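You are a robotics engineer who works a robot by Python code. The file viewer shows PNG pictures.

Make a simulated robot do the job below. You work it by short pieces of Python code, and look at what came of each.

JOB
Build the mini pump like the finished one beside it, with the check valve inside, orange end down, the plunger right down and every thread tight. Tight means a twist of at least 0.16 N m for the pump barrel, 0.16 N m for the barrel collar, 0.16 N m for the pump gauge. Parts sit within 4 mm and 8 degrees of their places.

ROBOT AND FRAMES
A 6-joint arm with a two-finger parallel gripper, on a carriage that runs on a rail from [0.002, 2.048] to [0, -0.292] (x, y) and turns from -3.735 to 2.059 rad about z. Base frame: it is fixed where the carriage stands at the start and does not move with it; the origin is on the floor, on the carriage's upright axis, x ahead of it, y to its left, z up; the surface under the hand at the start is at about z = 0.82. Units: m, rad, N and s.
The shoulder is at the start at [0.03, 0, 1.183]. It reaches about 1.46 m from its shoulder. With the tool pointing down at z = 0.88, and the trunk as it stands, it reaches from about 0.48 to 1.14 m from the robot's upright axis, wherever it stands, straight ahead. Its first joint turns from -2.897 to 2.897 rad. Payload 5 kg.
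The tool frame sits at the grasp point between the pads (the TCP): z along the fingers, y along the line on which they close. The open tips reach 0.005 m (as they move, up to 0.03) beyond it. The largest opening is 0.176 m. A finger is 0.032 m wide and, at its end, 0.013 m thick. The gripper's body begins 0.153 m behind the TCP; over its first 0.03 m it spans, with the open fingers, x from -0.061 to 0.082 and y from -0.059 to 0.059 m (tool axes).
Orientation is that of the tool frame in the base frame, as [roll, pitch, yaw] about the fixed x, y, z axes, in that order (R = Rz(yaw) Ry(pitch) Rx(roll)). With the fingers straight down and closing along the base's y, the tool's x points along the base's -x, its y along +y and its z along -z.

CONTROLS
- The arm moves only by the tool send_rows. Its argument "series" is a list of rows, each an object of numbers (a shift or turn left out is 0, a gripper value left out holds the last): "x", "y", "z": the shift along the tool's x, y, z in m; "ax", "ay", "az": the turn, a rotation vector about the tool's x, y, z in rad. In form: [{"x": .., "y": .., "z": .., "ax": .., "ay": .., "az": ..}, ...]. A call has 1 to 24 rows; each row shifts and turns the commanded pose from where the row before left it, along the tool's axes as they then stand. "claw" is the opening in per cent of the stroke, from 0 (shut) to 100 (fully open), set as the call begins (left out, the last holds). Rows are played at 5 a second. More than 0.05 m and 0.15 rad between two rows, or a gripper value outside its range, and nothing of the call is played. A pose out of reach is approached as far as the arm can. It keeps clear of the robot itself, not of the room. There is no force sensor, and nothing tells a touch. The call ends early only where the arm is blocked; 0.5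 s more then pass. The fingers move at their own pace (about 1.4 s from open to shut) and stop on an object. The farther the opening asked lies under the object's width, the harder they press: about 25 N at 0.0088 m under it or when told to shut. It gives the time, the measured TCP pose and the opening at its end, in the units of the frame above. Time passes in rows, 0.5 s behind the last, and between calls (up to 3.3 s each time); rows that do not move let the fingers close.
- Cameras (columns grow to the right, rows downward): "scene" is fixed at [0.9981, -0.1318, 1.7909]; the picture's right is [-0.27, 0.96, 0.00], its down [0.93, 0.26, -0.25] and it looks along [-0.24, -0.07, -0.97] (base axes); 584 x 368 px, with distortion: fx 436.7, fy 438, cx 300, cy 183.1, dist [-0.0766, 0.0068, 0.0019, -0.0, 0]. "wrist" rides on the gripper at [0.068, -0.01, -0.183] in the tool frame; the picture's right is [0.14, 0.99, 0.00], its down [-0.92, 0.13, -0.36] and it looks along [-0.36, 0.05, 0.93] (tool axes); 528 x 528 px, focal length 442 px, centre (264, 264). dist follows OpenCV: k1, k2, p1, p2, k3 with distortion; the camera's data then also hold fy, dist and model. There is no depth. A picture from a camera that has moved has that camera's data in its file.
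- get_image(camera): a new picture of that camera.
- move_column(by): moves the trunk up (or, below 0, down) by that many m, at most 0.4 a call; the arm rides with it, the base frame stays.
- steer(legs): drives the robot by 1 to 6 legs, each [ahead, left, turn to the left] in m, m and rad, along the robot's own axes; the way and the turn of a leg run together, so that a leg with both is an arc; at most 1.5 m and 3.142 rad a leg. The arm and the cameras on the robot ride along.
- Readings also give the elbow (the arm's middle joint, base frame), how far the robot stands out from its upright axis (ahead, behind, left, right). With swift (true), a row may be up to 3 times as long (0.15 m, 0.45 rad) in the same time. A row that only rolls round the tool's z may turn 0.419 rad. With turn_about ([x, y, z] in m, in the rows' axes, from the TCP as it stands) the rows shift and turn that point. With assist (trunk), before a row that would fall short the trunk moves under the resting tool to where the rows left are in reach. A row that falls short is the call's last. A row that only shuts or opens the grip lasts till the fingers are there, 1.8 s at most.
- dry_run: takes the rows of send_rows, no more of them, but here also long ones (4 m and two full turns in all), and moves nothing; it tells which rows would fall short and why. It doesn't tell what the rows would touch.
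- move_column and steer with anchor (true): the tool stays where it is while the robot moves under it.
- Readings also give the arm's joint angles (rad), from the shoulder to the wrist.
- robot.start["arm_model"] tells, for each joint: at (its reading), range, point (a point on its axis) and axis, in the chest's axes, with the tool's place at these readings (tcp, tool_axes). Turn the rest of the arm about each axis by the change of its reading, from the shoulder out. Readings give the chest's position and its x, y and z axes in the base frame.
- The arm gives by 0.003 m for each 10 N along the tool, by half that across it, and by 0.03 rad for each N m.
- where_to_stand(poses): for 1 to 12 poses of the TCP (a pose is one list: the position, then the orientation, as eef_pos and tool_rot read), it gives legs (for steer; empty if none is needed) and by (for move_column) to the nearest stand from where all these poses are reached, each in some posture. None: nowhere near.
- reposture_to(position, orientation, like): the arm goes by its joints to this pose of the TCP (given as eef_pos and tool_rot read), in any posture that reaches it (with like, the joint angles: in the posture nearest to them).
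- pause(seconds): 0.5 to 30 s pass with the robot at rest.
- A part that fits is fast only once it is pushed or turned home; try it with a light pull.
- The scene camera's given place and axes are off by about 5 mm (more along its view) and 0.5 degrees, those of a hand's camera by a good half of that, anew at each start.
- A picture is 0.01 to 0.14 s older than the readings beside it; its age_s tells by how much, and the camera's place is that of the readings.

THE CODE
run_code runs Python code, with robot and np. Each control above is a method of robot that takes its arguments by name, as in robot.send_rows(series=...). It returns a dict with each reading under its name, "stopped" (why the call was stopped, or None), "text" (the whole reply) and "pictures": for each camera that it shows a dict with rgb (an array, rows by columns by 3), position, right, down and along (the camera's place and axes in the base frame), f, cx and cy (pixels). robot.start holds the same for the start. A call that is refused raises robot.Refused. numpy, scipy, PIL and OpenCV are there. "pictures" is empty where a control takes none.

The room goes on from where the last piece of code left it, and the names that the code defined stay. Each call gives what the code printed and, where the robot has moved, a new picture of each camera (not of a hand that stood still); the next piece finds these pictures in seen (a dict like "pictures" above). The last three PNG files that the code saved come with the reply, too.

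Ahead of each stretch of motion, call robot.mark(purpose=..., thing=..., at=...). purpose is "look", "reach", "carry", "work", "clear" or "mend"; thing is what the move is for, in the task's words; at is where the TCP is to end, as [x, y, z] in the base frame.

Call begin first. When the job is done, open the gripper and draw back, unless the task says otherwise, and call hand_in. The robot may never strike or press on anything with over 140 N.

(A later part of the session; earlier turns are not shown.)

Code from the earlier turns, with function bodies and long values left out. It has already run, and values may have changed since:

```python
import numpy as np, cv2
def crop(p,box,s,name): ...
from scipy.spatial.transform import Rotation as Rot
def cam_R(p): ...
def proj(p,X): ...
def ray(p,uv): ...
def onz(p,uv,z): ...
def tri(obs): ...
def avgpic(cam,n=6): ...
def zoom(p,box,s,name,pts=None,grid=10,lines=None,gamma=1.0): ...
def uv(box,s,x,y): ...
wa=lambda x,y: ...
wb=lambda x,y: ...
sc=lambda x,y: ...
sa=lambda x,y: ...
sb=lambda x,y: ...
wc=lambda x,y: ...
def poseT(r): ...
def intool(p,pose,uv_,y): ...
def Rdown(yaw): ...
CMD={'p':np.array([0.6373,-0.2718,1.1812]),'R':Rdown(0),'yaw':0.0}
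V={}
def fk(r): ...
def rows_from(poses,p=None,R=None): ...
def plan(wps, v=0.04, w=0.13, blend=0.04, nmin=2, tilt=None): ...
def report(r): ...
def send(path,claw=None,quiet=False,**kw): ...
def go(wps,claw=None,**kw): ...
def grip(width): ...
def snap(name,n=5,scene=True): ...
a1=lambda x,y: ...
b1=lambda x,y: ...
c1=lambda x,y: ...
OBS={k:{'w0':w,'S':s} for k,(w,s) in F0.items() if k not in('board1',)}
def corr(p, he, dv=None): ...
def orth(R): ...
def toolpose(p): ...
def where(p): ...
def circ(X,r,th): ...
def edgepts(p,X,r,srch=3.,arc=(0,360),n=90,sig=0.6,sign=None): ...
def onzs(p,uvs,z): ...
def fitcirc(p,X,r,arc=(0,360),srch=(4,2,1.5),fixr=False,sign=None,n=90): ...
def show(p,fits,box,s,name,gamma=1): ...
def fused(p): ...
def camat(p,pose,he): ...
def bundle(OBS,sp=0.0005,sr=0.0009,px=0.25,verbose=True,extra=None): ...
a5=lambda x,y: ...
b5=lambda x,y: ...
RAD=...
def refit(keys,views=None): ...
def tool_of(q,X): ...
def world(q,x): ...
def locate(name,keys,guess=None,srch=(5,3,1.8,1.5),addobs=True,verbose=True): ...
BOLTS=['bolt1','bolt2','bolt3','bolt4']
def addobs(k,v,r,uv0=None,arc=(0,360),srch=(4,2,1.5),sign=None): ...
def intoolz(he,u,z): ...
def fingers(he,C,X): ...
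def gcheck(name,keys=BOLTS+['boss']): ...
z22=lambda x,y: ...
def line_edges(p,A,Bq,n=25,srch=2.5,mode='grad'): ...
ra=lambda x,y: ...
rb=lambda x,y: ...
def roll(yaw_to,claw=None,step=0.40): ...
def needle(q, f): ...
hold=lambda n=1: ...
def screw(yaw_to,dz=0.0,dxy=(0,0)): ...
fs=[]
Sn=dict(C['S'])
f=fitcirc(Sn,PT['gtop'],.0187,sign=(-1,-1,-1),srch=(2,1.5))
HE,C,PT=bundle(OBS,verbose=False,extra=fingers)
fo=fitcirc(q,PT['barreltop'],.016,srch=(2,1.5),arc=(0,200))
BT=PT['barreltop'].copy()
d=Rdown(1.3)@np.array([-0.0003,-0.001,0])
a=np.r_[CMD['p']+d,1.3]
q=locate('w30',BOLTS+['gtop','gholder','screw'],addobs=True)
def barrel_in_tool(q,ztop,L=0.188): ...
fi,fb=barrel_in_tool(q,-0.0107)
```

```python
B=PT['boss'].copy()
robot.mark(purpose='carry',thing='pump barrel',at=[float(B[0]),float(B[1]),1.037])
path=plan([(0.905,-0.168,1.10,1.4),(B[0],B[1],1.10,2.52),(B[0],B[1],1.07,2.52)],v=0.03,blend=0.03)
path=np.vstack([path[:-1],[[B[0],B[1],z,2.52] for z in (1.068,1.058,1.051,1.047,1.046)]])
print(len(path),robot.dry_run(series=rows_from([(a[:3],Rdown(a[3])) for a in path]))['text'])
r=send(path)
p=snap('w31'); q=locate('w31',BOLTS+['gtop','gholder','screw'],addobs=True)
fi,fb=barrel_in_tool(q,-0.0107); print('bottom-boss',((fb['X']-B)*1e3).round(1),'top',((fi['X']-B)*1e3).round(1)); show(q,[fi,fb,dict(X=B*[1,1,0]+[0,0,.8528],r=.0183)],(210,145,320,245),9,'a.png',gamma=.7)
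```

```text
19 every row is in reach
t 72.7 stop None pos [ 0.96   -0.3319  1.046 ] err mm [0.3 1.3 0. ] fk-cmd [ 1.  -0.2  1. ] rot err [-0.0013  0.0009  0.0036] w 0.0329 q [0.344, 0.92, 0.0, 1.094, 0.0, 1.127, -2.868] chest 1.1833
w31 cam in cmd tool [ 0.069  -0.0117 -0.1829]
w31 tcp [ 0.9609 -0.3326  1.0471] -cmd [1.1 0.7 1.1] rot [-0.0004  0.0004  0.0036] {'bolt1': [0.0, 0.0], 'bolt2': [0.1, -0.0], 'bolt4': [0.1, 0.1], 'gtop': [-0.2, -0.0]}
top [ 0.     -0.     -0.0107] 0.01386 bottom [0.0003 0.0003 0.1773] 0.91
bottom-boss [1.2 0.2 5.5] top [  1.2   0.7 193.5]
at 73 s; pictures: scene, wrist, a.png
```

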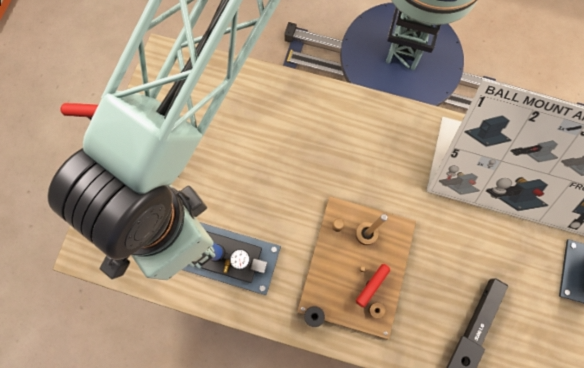

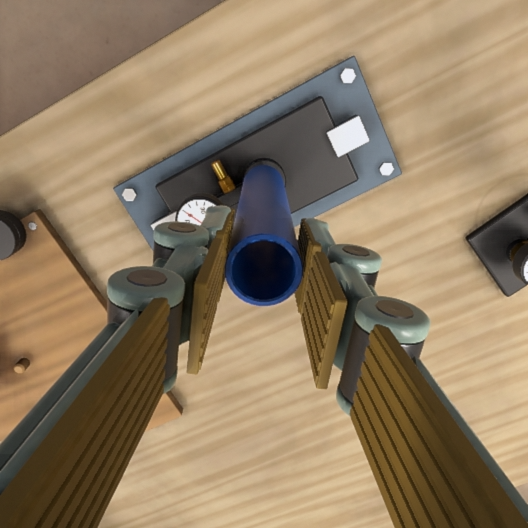

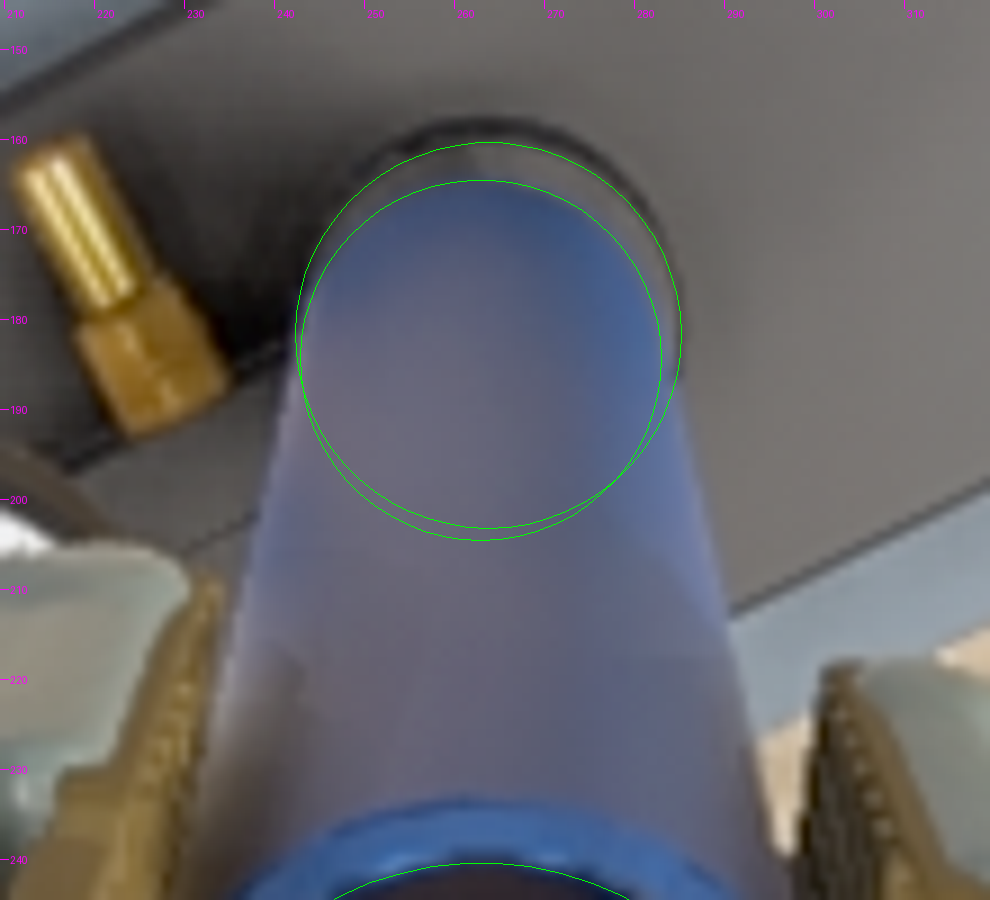

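```python
r=go([(B[0]-0.0010,B[1]-0.0003,1.0435,2.52),(B[0]-0.0010,B[1]-0.0003,1.0350,2.52)],v=0.0025,blend=0.002)
def bcheck(name,ztop=None):
    p=snap(name); q=locate(name,BOLTS+['gtop','gholder','screw'],addobs=False)
    fi,fb=barrel_in_tool(q,ZT if ztop is None else ztop); print('bottom-boss',((fb['X']-B)*1e3).round(1),'top',((fi['X']-B)*1e3).round(1)); return q,fi,fb
ZT=-0.0107
q,fi,fb=bcheck('w32'); show(q,[fi,fb,dict(X=B*[1,1,0]+[0,0,.8528],r=.0183)],(210,145,320,315),6,'a.png',gamma=.7)
```

```text
t 74.4 stop None pos [ 0.9591 -0.3335  1.0358] err mm [0.4 0.  0.8] fk-cmd [-0.4 -0.5  0.9] rot err [0.0016 0.0013 0.0036] w 0.0329 q [0.346, 0.925, 0.0, 1.108, 0.002, 1.11, -2.869] chest 1.1833
w32 cam in cmd tool [ 0.0689 -0.0096 -0.1824]
w32 tcp [ 0.9589 -0.3332  1.0361] -cmd [0.2 0.4 1.1] rot [0.0016 0.0006 0.0034] {'bolt1': [-0.0, -0.2], 'bolt2': [0.1, -0.1], 'bolt4': [0.1, -0.0], 'gtop': [-0.2, 0.3]}
top [ 0.0004  0.0001 -0.0107] 0.01336 bottom [0.0022 0.0006 0.1773] 0.72
bottom-boss [ 0.5 -1.4 -5.5] top [ -0.5  -0.3 182.5]
at 74 s; pictures: scene, wrist, a.png
```

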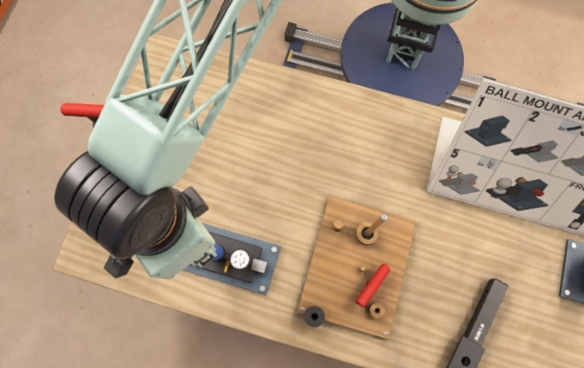

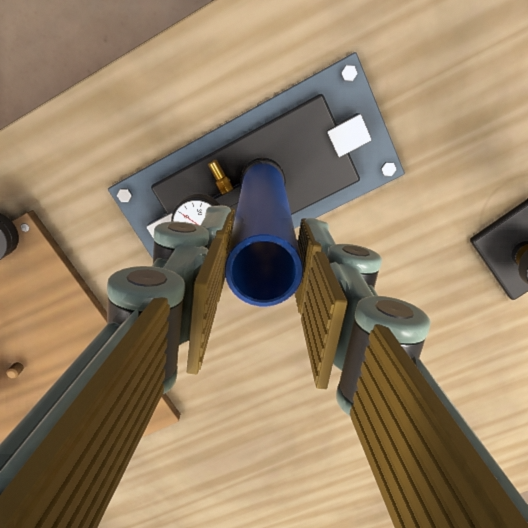

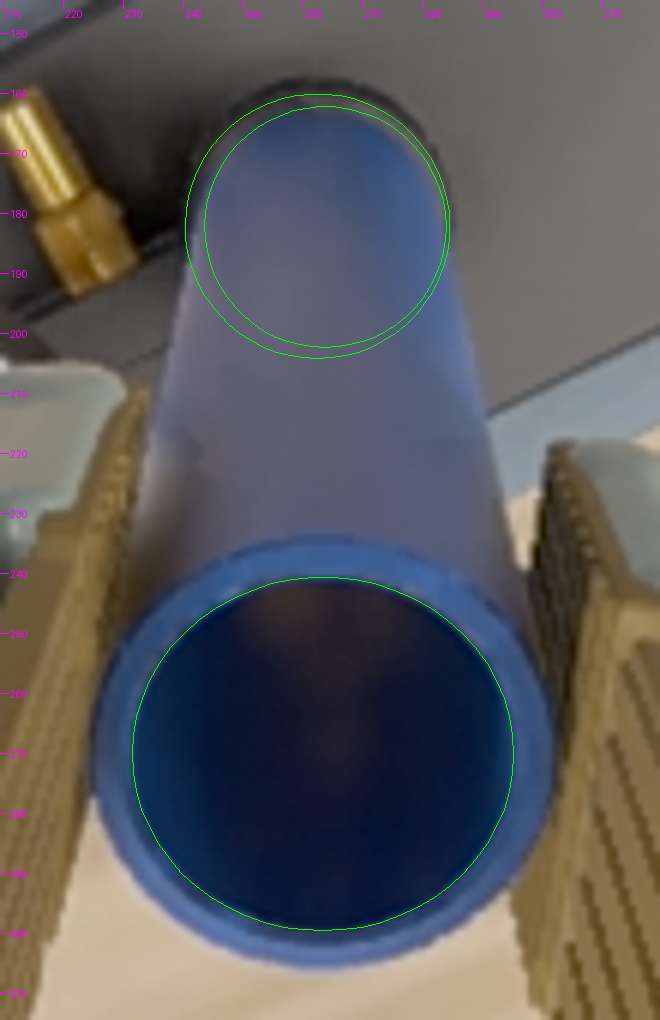

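```python
robot.mark(purpose='work',thing='pump barrel',at=[float(B[0]),float(B[1]),1.030])
r=go([(B[0]-0.0005,B[1]-0.0002,1.0315,2.52)],v=0.002)
q,fi,fb=bcheck('w33')
```

```text
t 75.1 stop None pos [ 0.9601 -0.3328  1.0347] err mm [0.9 0.6 3.2] fk-cmd [0.4 0.4 2.9] rot err [-0.0013  0.0009  0.0036] w 0.0329 q [0.344, 0.927, 0.0, 1.107, 0.0, 1.108, -2.868] chest 1.1834
w33 cam in cmd tool [ 0.0689 -0.0096 -0.1858]
w33 tcp [ 0.9595 -0.3328  1.035 ] -cmd [0.3 0.7 3.5] rot [0.0002 0.0005 0.0034] {'bolt1': [0.0, -0.0], 'bolt2': [0.2, 0.1], 'bolt4': [0.1, 0.0], 'gtop': [-0.3, -0.0]}
top [ 0.0002 -0.     -0.0107] 0.01384 bottom [0.0033 0.0002 0.1773] 0.88
bottom-boss [ 2.3 -1.5 -6.6] top [  0.    0.4 181.4]
at 75 s; pictures: scene, wrist
```

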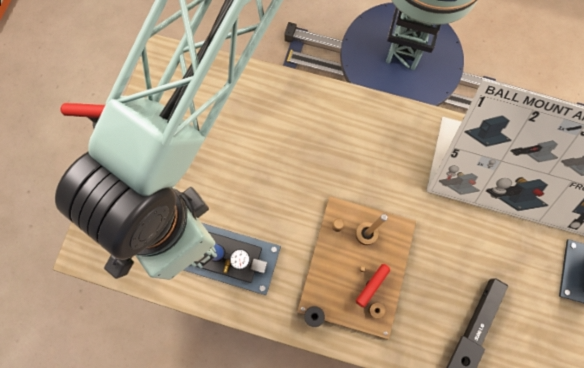

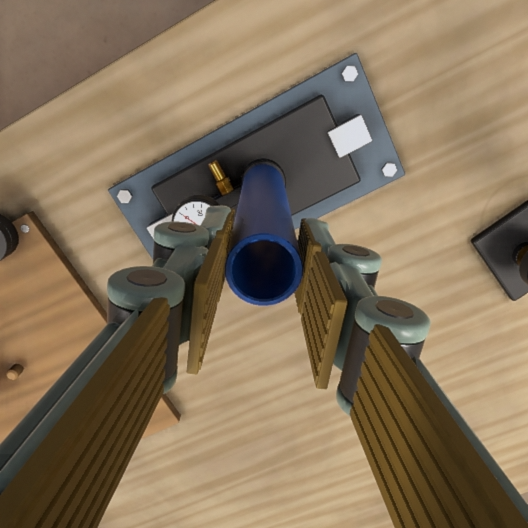

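```python
def slowend(path,tail=(0.03,0.015,0.005)):
    # finish a clockwise stroke with a few short rows so the wrist's give can be read
    path=[np.array(x) for x in path]; e=path[-1].copy(); y0=CMD['yaw']; T=sum(tail)
    out=[np.r_[x[:3],y0+(x[3]-y0)*(e[3]+T-y0)/(e[3]-y0)] for x in path]
    for t in tail: out.append(np.r_[e[:3],out[-1][3]-t])
    return out
r=send(slowend(roll(-3.22)))
q,fi,fb=bcheck('w34')
```

```text
t 79.7 stop None pos [ 0.9597 -0.3328  1.0331] err mm [0.5 0.6 1.6] fk-cmd [ 0.3 -0.5  1.6] rot err [-0.0013  0.0041  0.0084] w 0.0329 q [0.344, 0.93, 0.0, 1.103, -0.003, 1.112, 2.871] chest 1.1833
w34 cam in cmd tool [ 0.0686 -0.0104 -0.1841]
w34 tcp [ 0.9595 -0.3331  1.0335] -cmd [0.3 0.3 2. ] rot [-0.0006  0.0037  0.0082] {'bolt1': [0.1, -0.1], 'bolt2': [0.0, -0.1], 'bolt3': [0.1, 0.0], 'bolt4': [-0.1, 0.1], 'gtop': [-0.2, 0.1]}
top [ 0.0001 -0.0001 -0.0107] 0.01382 bottom [0.0029 0.0005 0.1773] 0.84
bottom-boss [ 2.  -0.7 -8. ] top [ -0.    0.2 180. ]
at 80 s; pictures: scene, wrist
```

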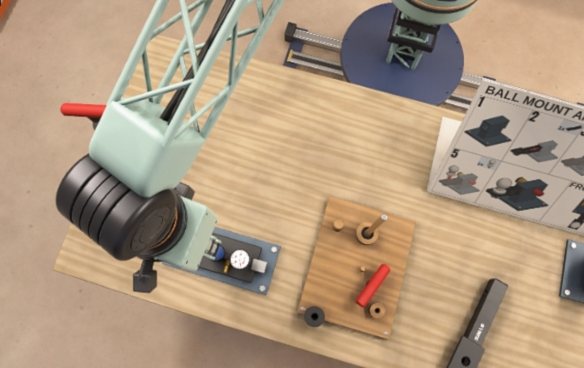

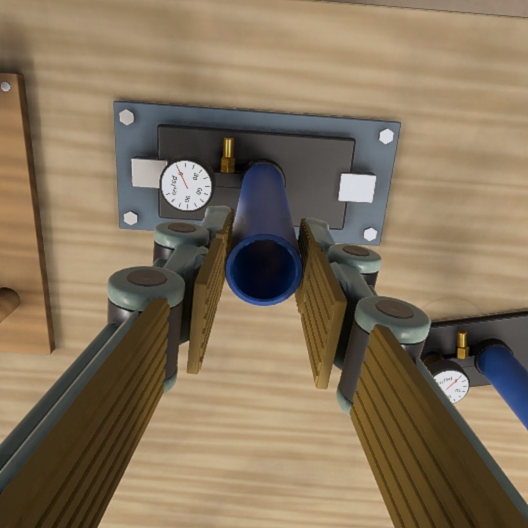

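```python
def restroke(open_w,close_w,y0,y1,dz,dxy=(0,0)):
    r=send(hold(1)+roll(y0),claw=100*open_w/0.176)
    if r['stopped']: return r
    r=send(hold(1),claw=100*close_w/0.176)
    if r['stopped']: return r
    return send(slowend(screw(y1,dz,dxy)))
def topz(q,guess=None):
    # height of the barrel's mouth from its apparent size and place on the axis
    best=None
    f=fitcirc(q,[B[0],B[1],guess],.0135,srch=(4,2,1.5),sign=(.3,1,1))
    return f
r=restroke(0.046,0.022,2.52,-3.22,-0.0013,(0.0002,0))
ZT=-0.0125; q,fi,fb=bcheck('w35')
```

```text
t 84.7 stop None pos [ 0.9597 -0.3323  1.0318] err mm [0.5 1.1 0.3] fk-cmd [-0.2 -0.   0.4] rot err [-0.0007  0.0017  0.0156] w 0.0462 q [0.344, 0.929, 0.0, 1.108, -0.002, 1.107, -2.878] chest 1.1833
t 85.5 stop None pos [ 0.9596 -0.3324  1.0319] err mm [0.4 1.  0.4] fk-cmd [-0.   0.5  0.4] rot err [0.0011 0.0005 0.0046] w 0.0327 q [0.344, 0.929, 0.0, 1.108, 0.0, 1.107, -2.869] chest 1.1833
t 90.4 stop None pos [ 0.9583 -0.3328  1.0299] err mm [-1.1  0.6 -0.3] fk-cmd [-0.5 -0.3 -0.8] rot err [-0.0014  0.0031  0.0074] w 0.0327 q [0.344, 0.932, 0.0, 1.107, -0.003, 1.107, 2.869] chest 1.1833
w35 cam in cmd tool [ 0.0686 -0.0106 -0.1828]
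w35 tcp [ 0.9591 -0.333   1.0303] -cmd [-0.3  0.4  0.1] rot [-0.0013  0.0045  0.0093] {'bolt1': [0.0, -0.1], 'bolt2': [0.1, -0.0], 'bolt3': [0.1, 0.0], 'bolt4': [-0.0, -0.0], 'gtop': [-0.2, 0.1]}
top [ 0.001  -0.0003 -0.0125] 0.01375 bottom [ 0.0018 -0.0004  0.1755] 0.81
bottom-boss [ 0.5  0.3 -9.5] top [  0.5   0.5 178.5]
at 90 s; pictures: scene, wrist
```

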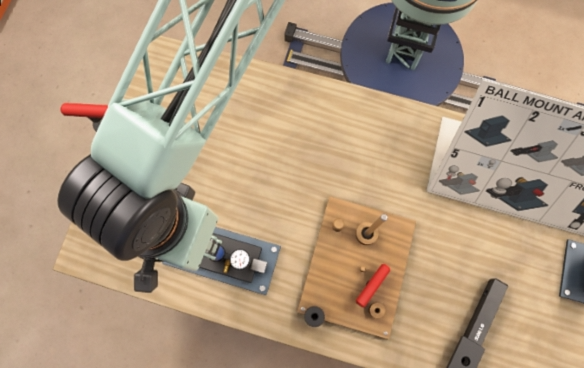

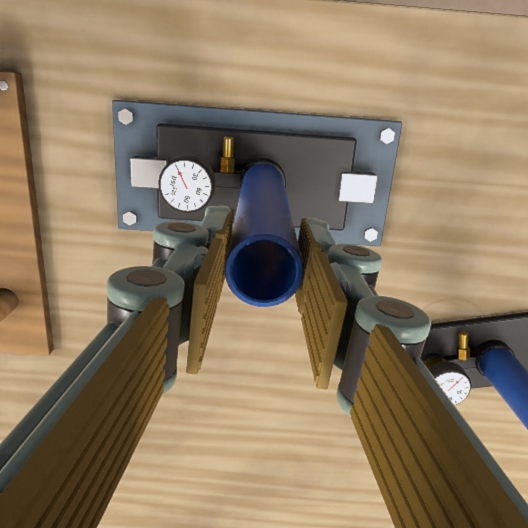

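```python
r=restroke(0.046,0.022,2.52,-3.22,-0.0013,(0.0002,-0.0002))
q,fi,fb=bcheck('w36')
zoom(q,(410,320,528,440),8,'a.png')
```

```text
t 95.2 stop None pos [ 0.9591 -0.3329  1.0314] err mm [-0.3  0.5  1.2] fk-cmd [ 0.5 -0.9  0.7] rot err [ 0.0029 -0.0021  0.0086] w 0.0465 q [0.346, 0.93, 0.0, 1.108, 0.003, 1.103, -2.875] chest 1.1833
t 96.0 stop None pos [ 0.9591 -0.333   1.0315] err mm [-0.3  0.4  1.3] fk-cmd [ 0.4 -1.2  0.7] rot err [ 0.0021 -0.0015  0.0096] w 0.0329 q [0.346, 0.93, 0.0, 1.108, 0.002, 1.103, -2.875] chest 1.1833
t 100.9 stop None pos [ 0.9601 -0.3345  1.03  ] err mm [ 0.5 -0.9  1.1] fk-cmd [-0.2 -0.8  0.5] rot err [0.0007 0.0019 0.0064] w 0.0329 q [0.346, 0.932, 0.0, 1.107, 0.002, 1.105, 2.869] chest 1.1833
w36 cam in cmd tool [ 0.0685 -0.0092 -0.1835]
w36 tcp [ 0.9598 -0.3331  1.0298] -cmd [0.2 0.5 0.9] rot [0.0025 0.0015 0.0053] {'bolt1': [-0.1, -0.1], 'bolt2': [0.1, -0.1], 'bolt3': [0.0, 0.0], 'bolt4': [0.1, -0.0], 'gtop': [-0.2, 0.1]}
top [ 0.0002 -0.0003 -0.0125] 0.01378 bottom [0.0023 0.001  0.1755] 0.82
bottom-boss [  2.   -0.6 -10. ] top [  0.3   0.3 178. ]
at 101 s; pictures: scene, wrist, a.png
```

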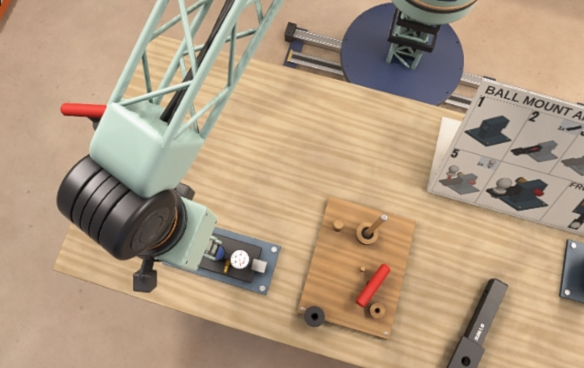

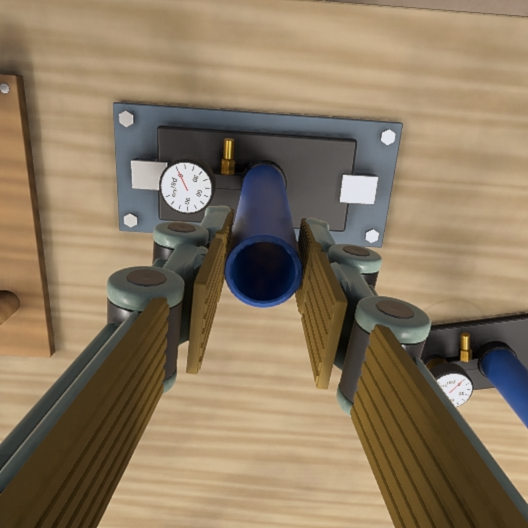

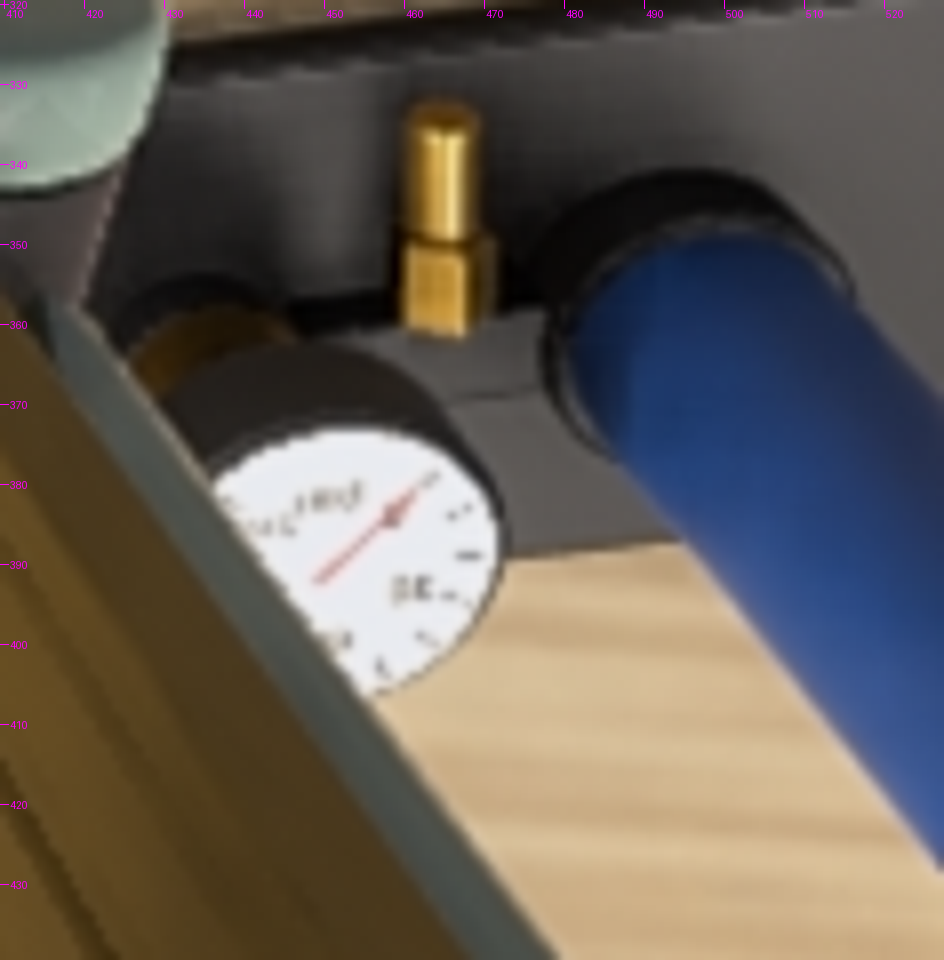

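```python
r=restroke(0.046,0.022,0.0,-1.80,-0.0005)
q,fi,fb=bcheck('w37')
```

```text
t 104.3 stop None pos [ 0.9596 -0.3335  1.0285] err mm [-0.   0.1 -0.4] fk-cmd [ 0.  -0.6  1.2] rot err [ 0.0026 -0.003   0.0116] w 0.0458 q [0.346, 0.93, 0.0, 1.11, 0.003, 1.101, -0.358] chest 1.1833
t 104.8 stop None pos [ 0.9596 -0.3334  1.0286] err mm [-0.   0.2 -0.3] fk-cmd [-0.1 -0.8  1.2] rot err [ 0.0036 -0.001   0.0066] w 0.0327 q [0.346, 0.93, 0.0, 1.11, 0.002, 1.101, -0.353] chest 1.1833
t 107.0 stop None pos [ 0.9599 -0.3331  1.0282] err mm [ 0.3  0.5 -0.2] fk-cmd [ 0.3  1.6 -1. ] rot err [-0.0012  0.0039  0.0114] w 0.0327 q [0.342, 0.934, 0.0, 1.107, -0.003, 1.105, 1.449] chest 1.1833
w37 cam in cmd tool [ 0.0691 -0.0087 -0.1822]
w37 tcp [ 0.9599 -0.333   1.0282] -cmd [ 0.2  0.6 -0.2] rot [-0.0023  0.0045  0.011 ] {'bolt1': [0.3, 0.2], 'bolt2': [-0.5, -0.0], 'bolt3': [-0.1, -0.0], 'bolt4': [0.1, -0.1], 'gtop': [0.1, 0.0]}
top [-0.0001 -0.     -0.0125] 0.01407 bottom [1.400e-03 1.000e-04 1.755e-01] 0.82
bottom-boss [ -0.3   1.1 -11.6] top [  0.2   0.2 176.4]
at 107 s; pictures: scene, wrist
```

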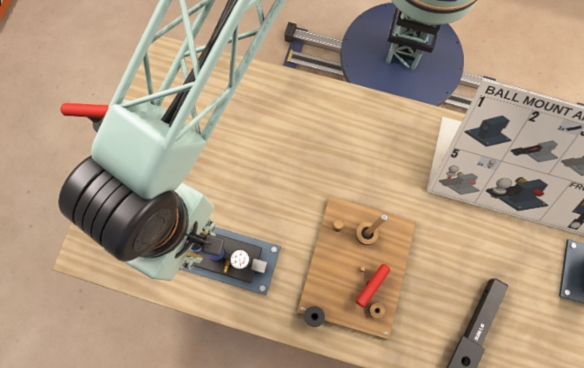

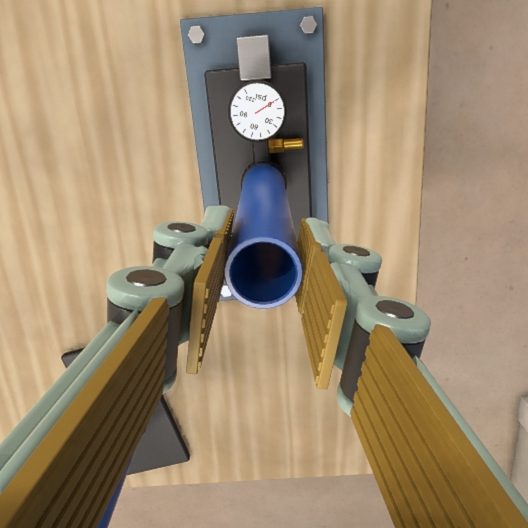

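```python
def twist(d,n=1):
    r=send([np.r_[CMD['p'],CMD['yaw']-d*(i+1)/n] for i in range(n)])
    p=robot.get_image(camera='wrist')['pictures']['wrist']; t,R=toolpose(p)
    print('   cam yaw err',Rot.from_matrix(R@CMD['R'].T).as_rotvec().round(4),'fk',Rot.from_matrix(fk(r)[1]@CMD['R'].T).as_rotvec().round(4)); return r
r=twist(0.02)
q,fi,fb=bcheck('w38')
```

```text
t 107.6 stop None pos [ 0.9599 -0.333   1.0282] err mm [ 0.3  0.6 -0.2] fk-cmd [-0.2  0.  -1. ] rot err [0.0006 0.0025 0.0084] w 0.0327 q [0.344, 0.934, 0.0, 1.107, -0.002, 1.105, 1.47] chest 1.1833
   cam yaw err [-0.001   0.0035  0.0058] fk [-0.0003  0.0046  0.007 ]
w38 cam in cmd tool [ 0.0687 -0.01   -0.183 ]
w38 tcp [ 0.9599 -0.3331  1.0289] -cmd [0.3 0.5 0.5] rot [-0.0005  0.0037  0.0085] {'bolt1': [0.3, 0.2], 'bolt3': [-0.1, 0.0], 'bolt4': [-0.1, -0.1], 'gtop': [0.0, -0.1]}
top [-0.0002 -0.     -0.0125] 0.01407 bottom [1.000e-03 1.000e-04 1.755e-01] 0.65
bottom-boss [ -0.1   0.9 -10.9] top [ 2.000e-01 -1.000e-01  1.771e+02]
at 108 s; pictures: scene, wrist
```

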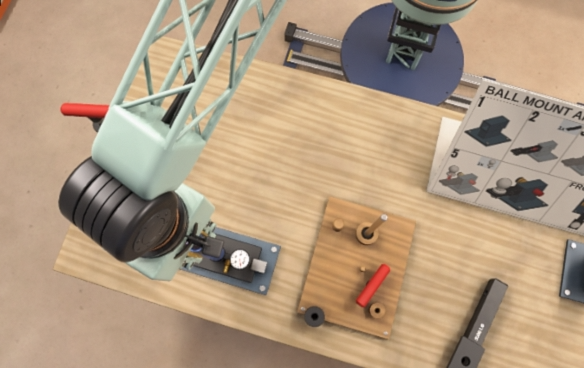

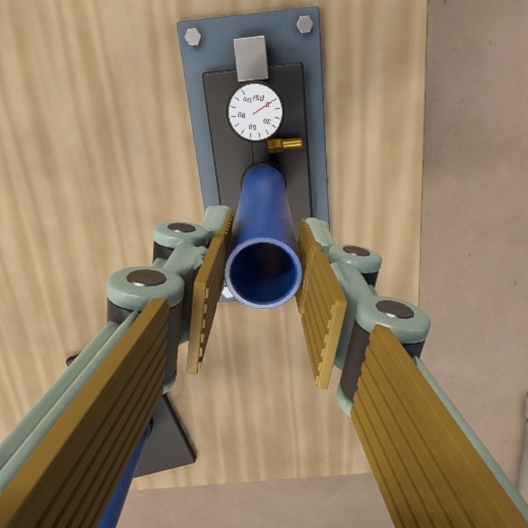

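```python
r=send(slowend(screw(-3.20,-0.0004)))
q,fi,fb=bcheck('w39')
```

```text
t 109.5 stop None pos [ 0.96   -0.3333  1.0283] err mm [0.4 0.3 0.3] fk-cmd [0.4 0.5 1.2] rot err [-0.0006 -0.001   0.0134] w 0.0327 q [0.344, 0.93, 0.0, 1.112, 0.0, 1.098, 2.843] chest 1.1833
w39 cam in cmd tool [ 0.0674 -0.0098 -0.1835]
w39 tcp [ 0.96   -0.3332  1.029 ] -cmd [0.3 0.4 1. ] rot [-0.0006 -0.0018  0.0143] {'bolt1': [0.1, -0.1], 'bolt2': [0.1, -0.0], 'bolt3': [0.1, 0.1], 'bolt4': [-0.0, 0.0], 'gtop': [-0.3, 0.0]}
top [ 0.0003  0.0001 -0.0125] 0.01334 bottom [0.0013 0.0005 0.1755] 0.95
bottom-boss [  1.8  -0.6 -10.8] top [  0.5  -0.  177.2]
at 109 s; pictures: scene, wrist
```

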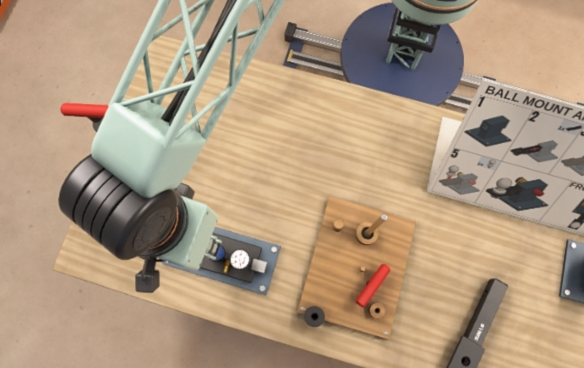

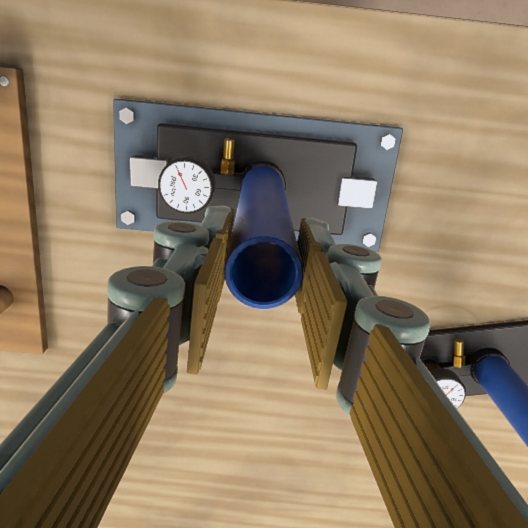

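```python
r=twist(0.008)
q,fi,fb=bcheck('w40')
```

```text
t 109.8 stop None pos [ 0.96   -0.3333  1.0283] err mm [0.4 0.3 0.3] fk-cmd [0.  0.6 0.3] rot err [-0.0006 -0.001   0.0204] w 0.0327 q [0.344, 0.93, 0.0, 1.114, 0.0, 1.096, 2.845] chest 1.1833
   cam yaw err [-0.0004 -0.0024  0.0202] fk [-0.0006 -0.0017  0.0191]
w40 cam in cmd tool [ 0.0673 -0.0102 -0.1836]
w40 tcp [ 0.9601 -0.3332  1.0289] -cmd [0.5 0.4 0.9] rot [-0.0007 -0.0022  0.0201] {'bolt1': [0.0, -0.1], 'bolt2': [0.1, -0.0], 'bolt3': [0.1, 0.0], 'bolt4': [0.0, -0.0], 'gtop': [-0.3, 0.1]}
top [ 0.0003  0.     -0.0125] 0.01334 bottom [0.001  0.0006 0.1755] 1.0
bottom-boss [  1.7  -0.7 -10.9] top [ 7.000e-01 -1.000e-01  1.771e+02]
at 110 s; pictures: scene, wrist
```

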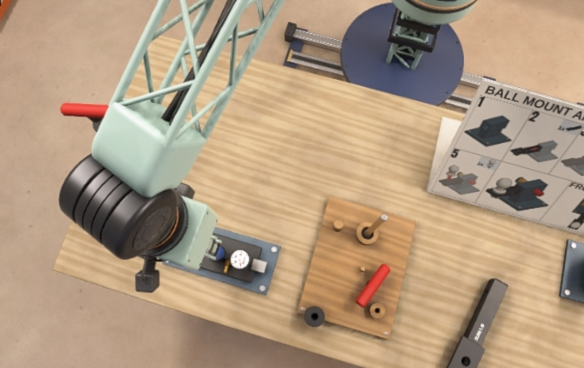

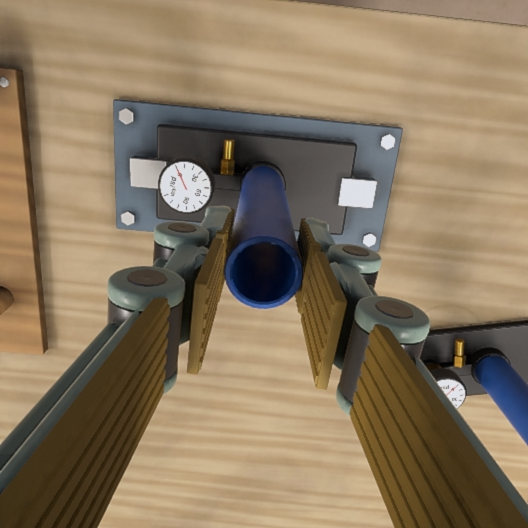

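```python
robot.mark(purpose='clear',thing='pump barrel',at=[0.960,-0.3336,1.11])
r=send(hold(1),claw=100*0.046/0.176)
RT=PT['rodtop'].copy()
robot.mark(purpose='reach',thing='plunger',at=[float(RT[0]),float(RT[1]),1.040])
path=plan([(0.9596,-0.3336,1.125,-3.0),(RT[0],RT[1],1.125,-1.6),(RT[0],RT[1],1.095,-1.6)],v=0.04,blend=0.035)
print(len(path),robot.dry_run(series=rows_from([(a[:3],Rdown(a[3])) for a in path]))['text'])
r=send(path)
p=snap('w41'); q=locate('w41',BOLTS+['gtop','gholder','screw','screw2'],addobs=True)
zoom(q,(0,0,528,528),2.2,'a.png',grid=20,pts=proj(q,list(PT.values())))
zoom(q,(215,130,315,260),8,'b.png',gamma=.7)
```

```text
t 110.6 stop None pos [ 0.96   -0.3333  1.0283] err mm [0.4 0.3 0.3] fk-cmd [0.  0.6 0.3] rot err [-0.0007 -0.002   0.0124] w 0.0461 q [0.344, 0.93, 0.0, 1.114, 0.0, 1.096, 2.854] chest 1.1833
16 every row is in reach
t 114.3 stop None pos [ 0.8286 -0.0347  1.0958] err mm [-1.4 -2.   0.8] fk-cmd [-1.9 -1.6  0.4] rot err [-0.0021 -0.0025  0.0074] w 0.0461 q [0.042, 0.604, 0.0, 1.655, -0.003, 0.88, 1.553] chest 1.1833
w41 cam in cmd tool [ 0.0666 -0.0121 -0.1844]
w41 tcp [ 0.8281 -0.0351  1.0953] -cmd [-1.9 -2.3  0.3] rot [-0.0031 -0.0034  0.0068] {'bolt1': [-0.2, -0.1], 'bolt3': [-0.1, -0.4], 'bolt4': [3.2, 1.0], 'gtop': [0.0, -0.2], 'gholder': [-0.0, -0.6], 'screw': [-1.3, 0.2], 'screw2': [0.3, 0.7]}
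at 114 s; pictures: scene, wrist, a.png, b.png
```

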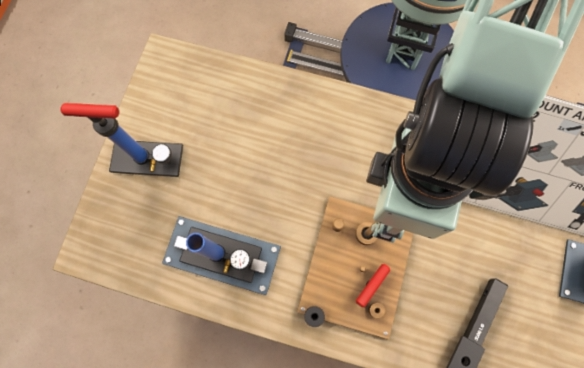

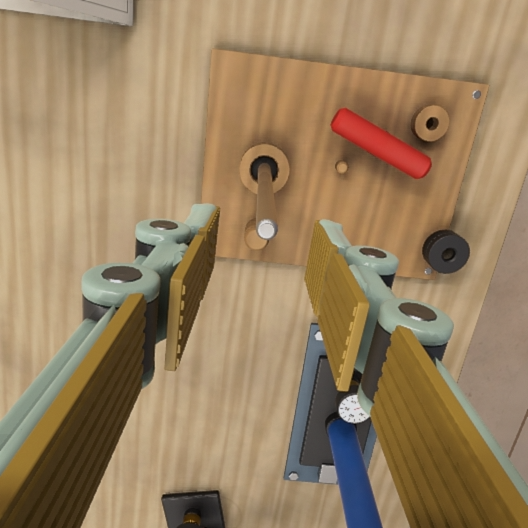

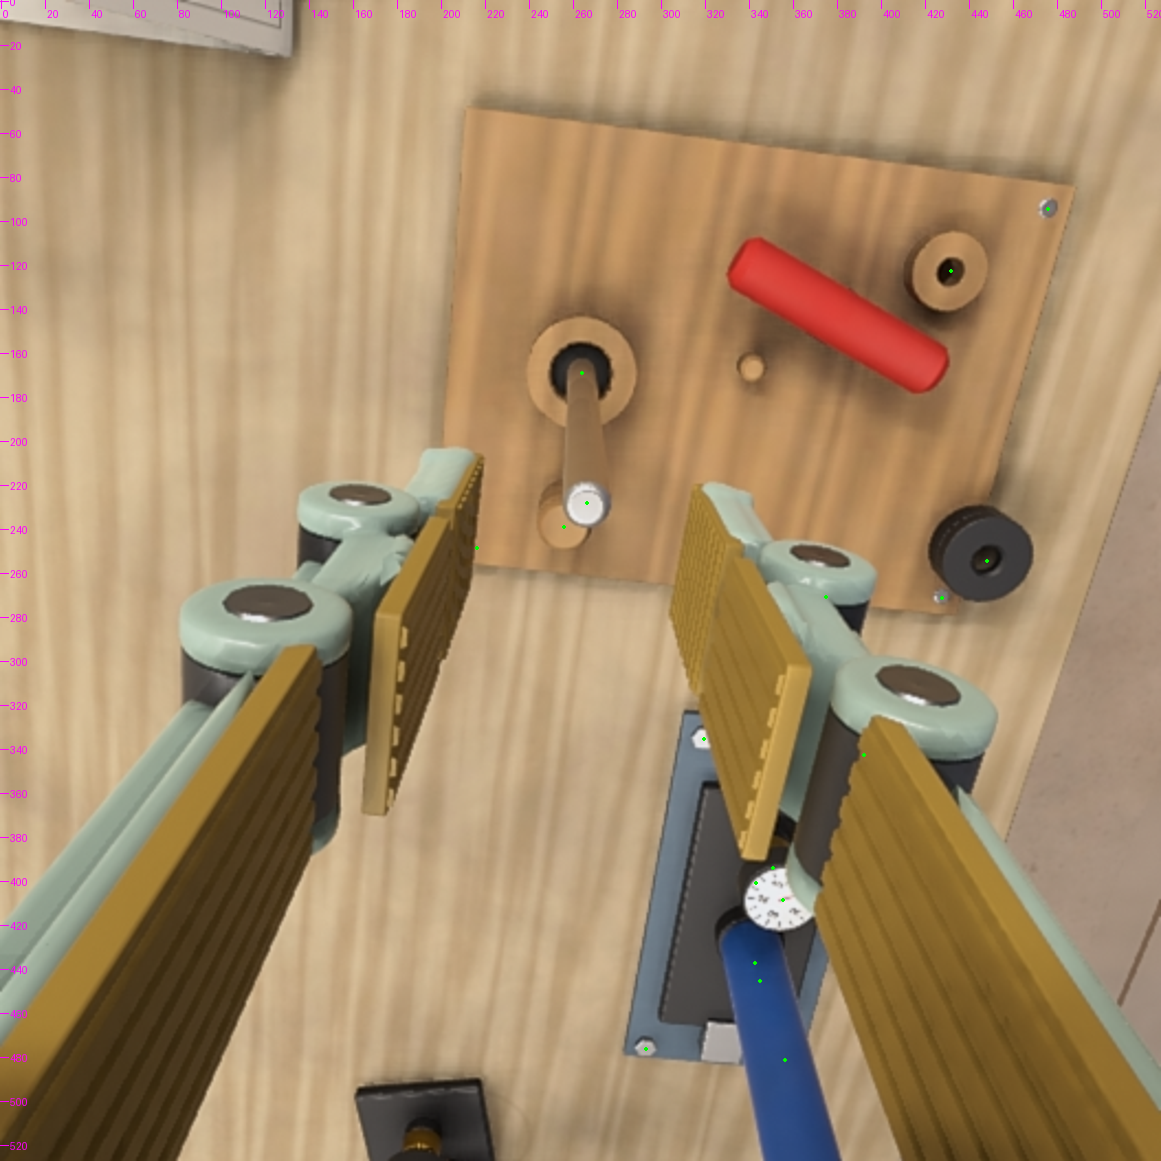

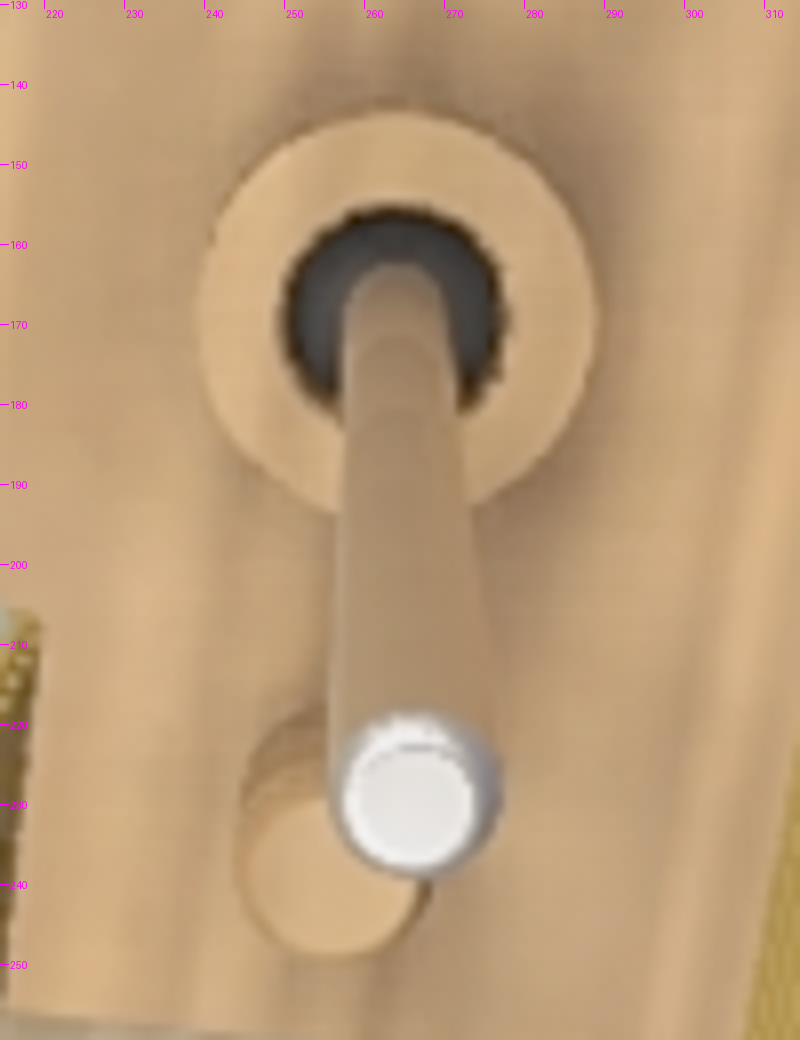

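```python
for k in OBS: OBS[k].pop('w41',None)
q=locate('w41',['bolt1','gholder','holder','gtop'],addobs=True)
r=go([(RT[0]+0.0005,RT[1]+0.0007,1.07,-1.6),(RT[0]+0.0005,RT[1]+0.0007,1.041,-1.6)],v=0.016,blend=0.01,claw=100*0.030/0.176)
p=snap('w42'); q=locate('w42',['gholder','holder','screw','screw2'],addobs=True)
f=fitcirc(q,RT-[0,0,0.001],.0058,srch=(4,2,1.5),arc=(180,360)); print(tool_of(q,f['X']).round(4),f['r'],(f['X']-RT).round(4),'piston',tool_of(q,PT['holder']).round(4))
show(q,[f],(215,140,315,300),6,'a.png',gamma=.7)
```

```text
w41 tcp [ 0.8281 -0.0346  1.0957] -cmd [-1.9 -1.9  0.7] rot [-0.0028 -0.003   0.0067] {'bolt1': [-0.1, 0.0], 'gholder': [-0.1, -0.0], 'holder': [0.1, -0.0], 'gtop': [0.1, 0.0]}
t 116.0 stop None pos [ 0.8306 -0.0331  1.0407] err mm [ 0.1 -1.1 -0.3] fk-cmd [-0.6 -0.7  0.3] rot err [-0.002  -0.0005  0.0074] w 0.0299 q [0.04, 0.656, 0.0, 1.688, -0.003, 0.796, 1.557] chest 1.1833
w42 cam in cmd tool [ 0.0661 -0.0105 -0.1838]
w42 tcp [ 0.83   -0.033   1.0411] -cmd [-0.5 -1.   0.1] rot [-0.004  -0.0015  0.0057] {'gholder': [0.0, -0.4], 'holder': [0.1, -0.4], 'screw': [-1.1, 0.3], 'screw2': [0.5, 0.7]}
[-0.001  -0.0001 -0.0066] 0.0044173814033761334 [-0.0001 -0.0013 -0.001 ] piston [ 0.0009 -0.0004  0.1869]
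at 116 s; pictures: scene, wrist, a.png
```

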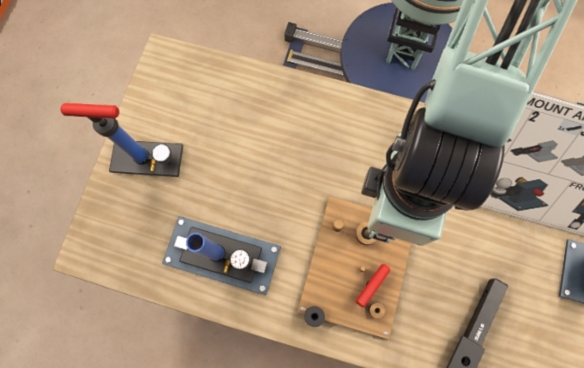

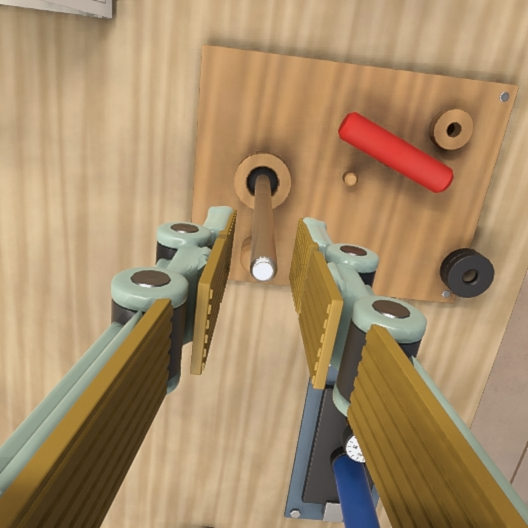

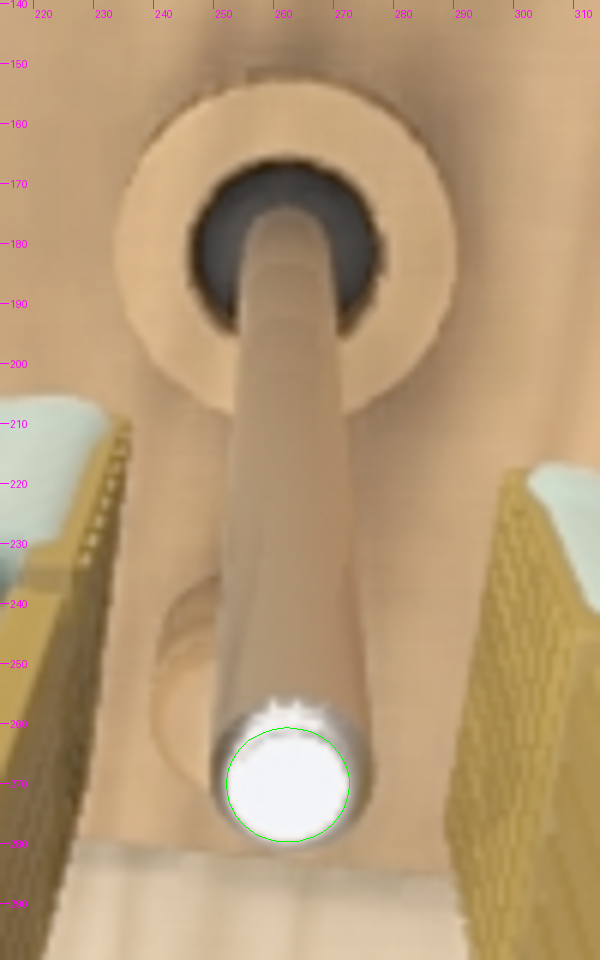

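```python
for k in ('screw','screw2'): OBS[k].pop('w42',None)
r=grip(0.0)
p=snap('w43'); q=locate('w43',['gholder','holder'],addobs=False)
f=fitcirc(q,RT+[0,0,0.002],.0044,srch=(3,2,1.5),arc=(170,370)); print('rod top',tool_of(q,f['X']).round(4),f['r'])
# barrel mouth from the scene camera
Sn=dict(C['S']); Sn['rgb']=p['scene']['rgb']
for z in (1.039,1.041,1.043):
    g=fitcirc(Sn,[B[0],B[1],z],.0135,srch=(2,1.5),sign=(.3,1,1)); print(z,((g['X']-B)*1e3).round(1),g['r'])
path=plan([(CMD['p'][0],CMD['p'][1],1.275,-1.3),(B[0],B[1],1.285,0.0),(B[0],B[1],1.268,0.0)],v=0.035,blend=0.05)
print(len(path),robot.dry_run(series=rows_from([(a[:3],Rdown(a[3])) for a in path]))['text'])
```

```text
t 116.7 stop None pos [ 0.8302 -0.0335  1.042 ] err mm [-0.3 -1.5  1. ] fk-cmd [-0.3 -0.7  1.9] rot err [-0.001  -0.0006  0.0074] w 0.0121 q [0.04, 0.654, 0.0, 1.688, -0.003, 0.796, 1.555] chest 1.1833
w43 cam in cmd tool [ 0.0679 -0.0109 -0.1842]
w43 tcp [ 0.8299 -0.033   1.042 ] -cmd [-0.6 -1.   1. ] rot [-0.0026 -0.0018  0.0068] {'gholder': [-0.1, 0.1], 'holder': [0.0, -0.1]}
rod top [ 0.0001 -0.0002 -0.0086] 0.004244470188981088
1.039 [ 1.000e-01 -6.000e-01  1.747e+02] 0.013074301187542013
1.041 [  0.2  -0.  176.7] 0.01303950421170168
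1.043 [  0.3   0.5 178.7] 0.013004250830553616
19 every row is in reach
at 117 s; pictures: scene, wrist
```

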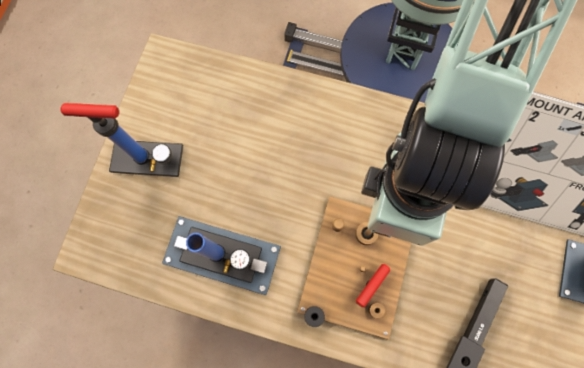

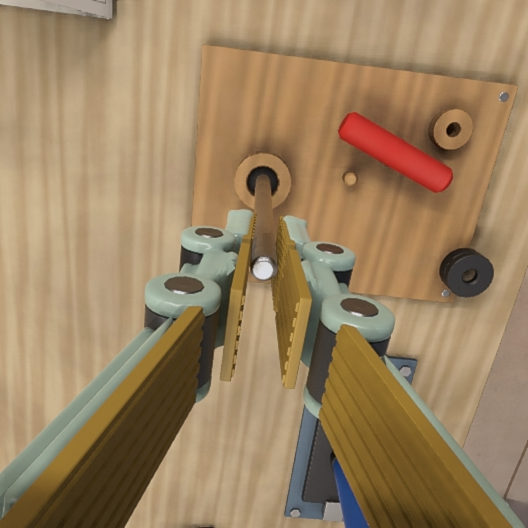

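```python
robot.mark(purpose='carry',thing='plunger',at=[float(B[0]),float(B[1]),1.084])
x0,y0=CMD['p'][:2]
path=plan([(x0,y0,1.13,-1.6),(0.925,-0.25,1.285,-0.4),(B[0],B[1],1.285,0.0),(B[0],B[1],1.268,0.0)],v=0.03,blend=0.04)
path=np.vstack([[x0,y0,1.045,-1.6],path])
print(len(path),robot.dry_run(series=rows_from([(a[:3],Rdown(a[3])) for a in path]))['text'])
r=send(path)
p=snap('w44'); q=locate('w44',BOLTS+['gtop','gholder','holder'],addobs=True)
PT['mouth']=np.array([B[0],B[1],1.041])
show(q,[dict(X=PT['mouth'],r=.0135),dict(X=PT['mouth'],r=.0164)],(225,140,305,220),13,'a.png',gamma=.6)
zoom(p['scene'],(150,190,260,290),8,'b.png')
```

```text
19 every row is in reach
t 121.1 stop None pos [ 0.9616 -0.3323  1.2662] err mm [ 1.9  0.9 -1.8] fk-cmd [ 0.6  0.9 -0.2] rot err [-0.0006  0.005   0.0076] w 0.0121 q [0.342, 0.846, 0.0, 0.777, -0.003, 1.52, -0.351] chest 1.1833
w44 cam in cmd tool [ 0.0673 -0.01   -0.1806]
w44 tcp [ 0.9599 -0.3329  1.2666] -cmd [ 0.2  0.4 -1.4] rot [-0.0024  0.0039  0.0074] {'bolt1': [-0.1, -0.1], 'bolt2': [-0.1, -0.0], 'bolt3': [-0.0, 0.0], 'bolt4': [-0.0, 0.1], 'gtop': [0.2, -0.0], 'gholder': [0.0, -0.0], 'holder': [-0.1, 0.0]}
at 121 s; pictures: scene, wrist, a.png, b.png
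```

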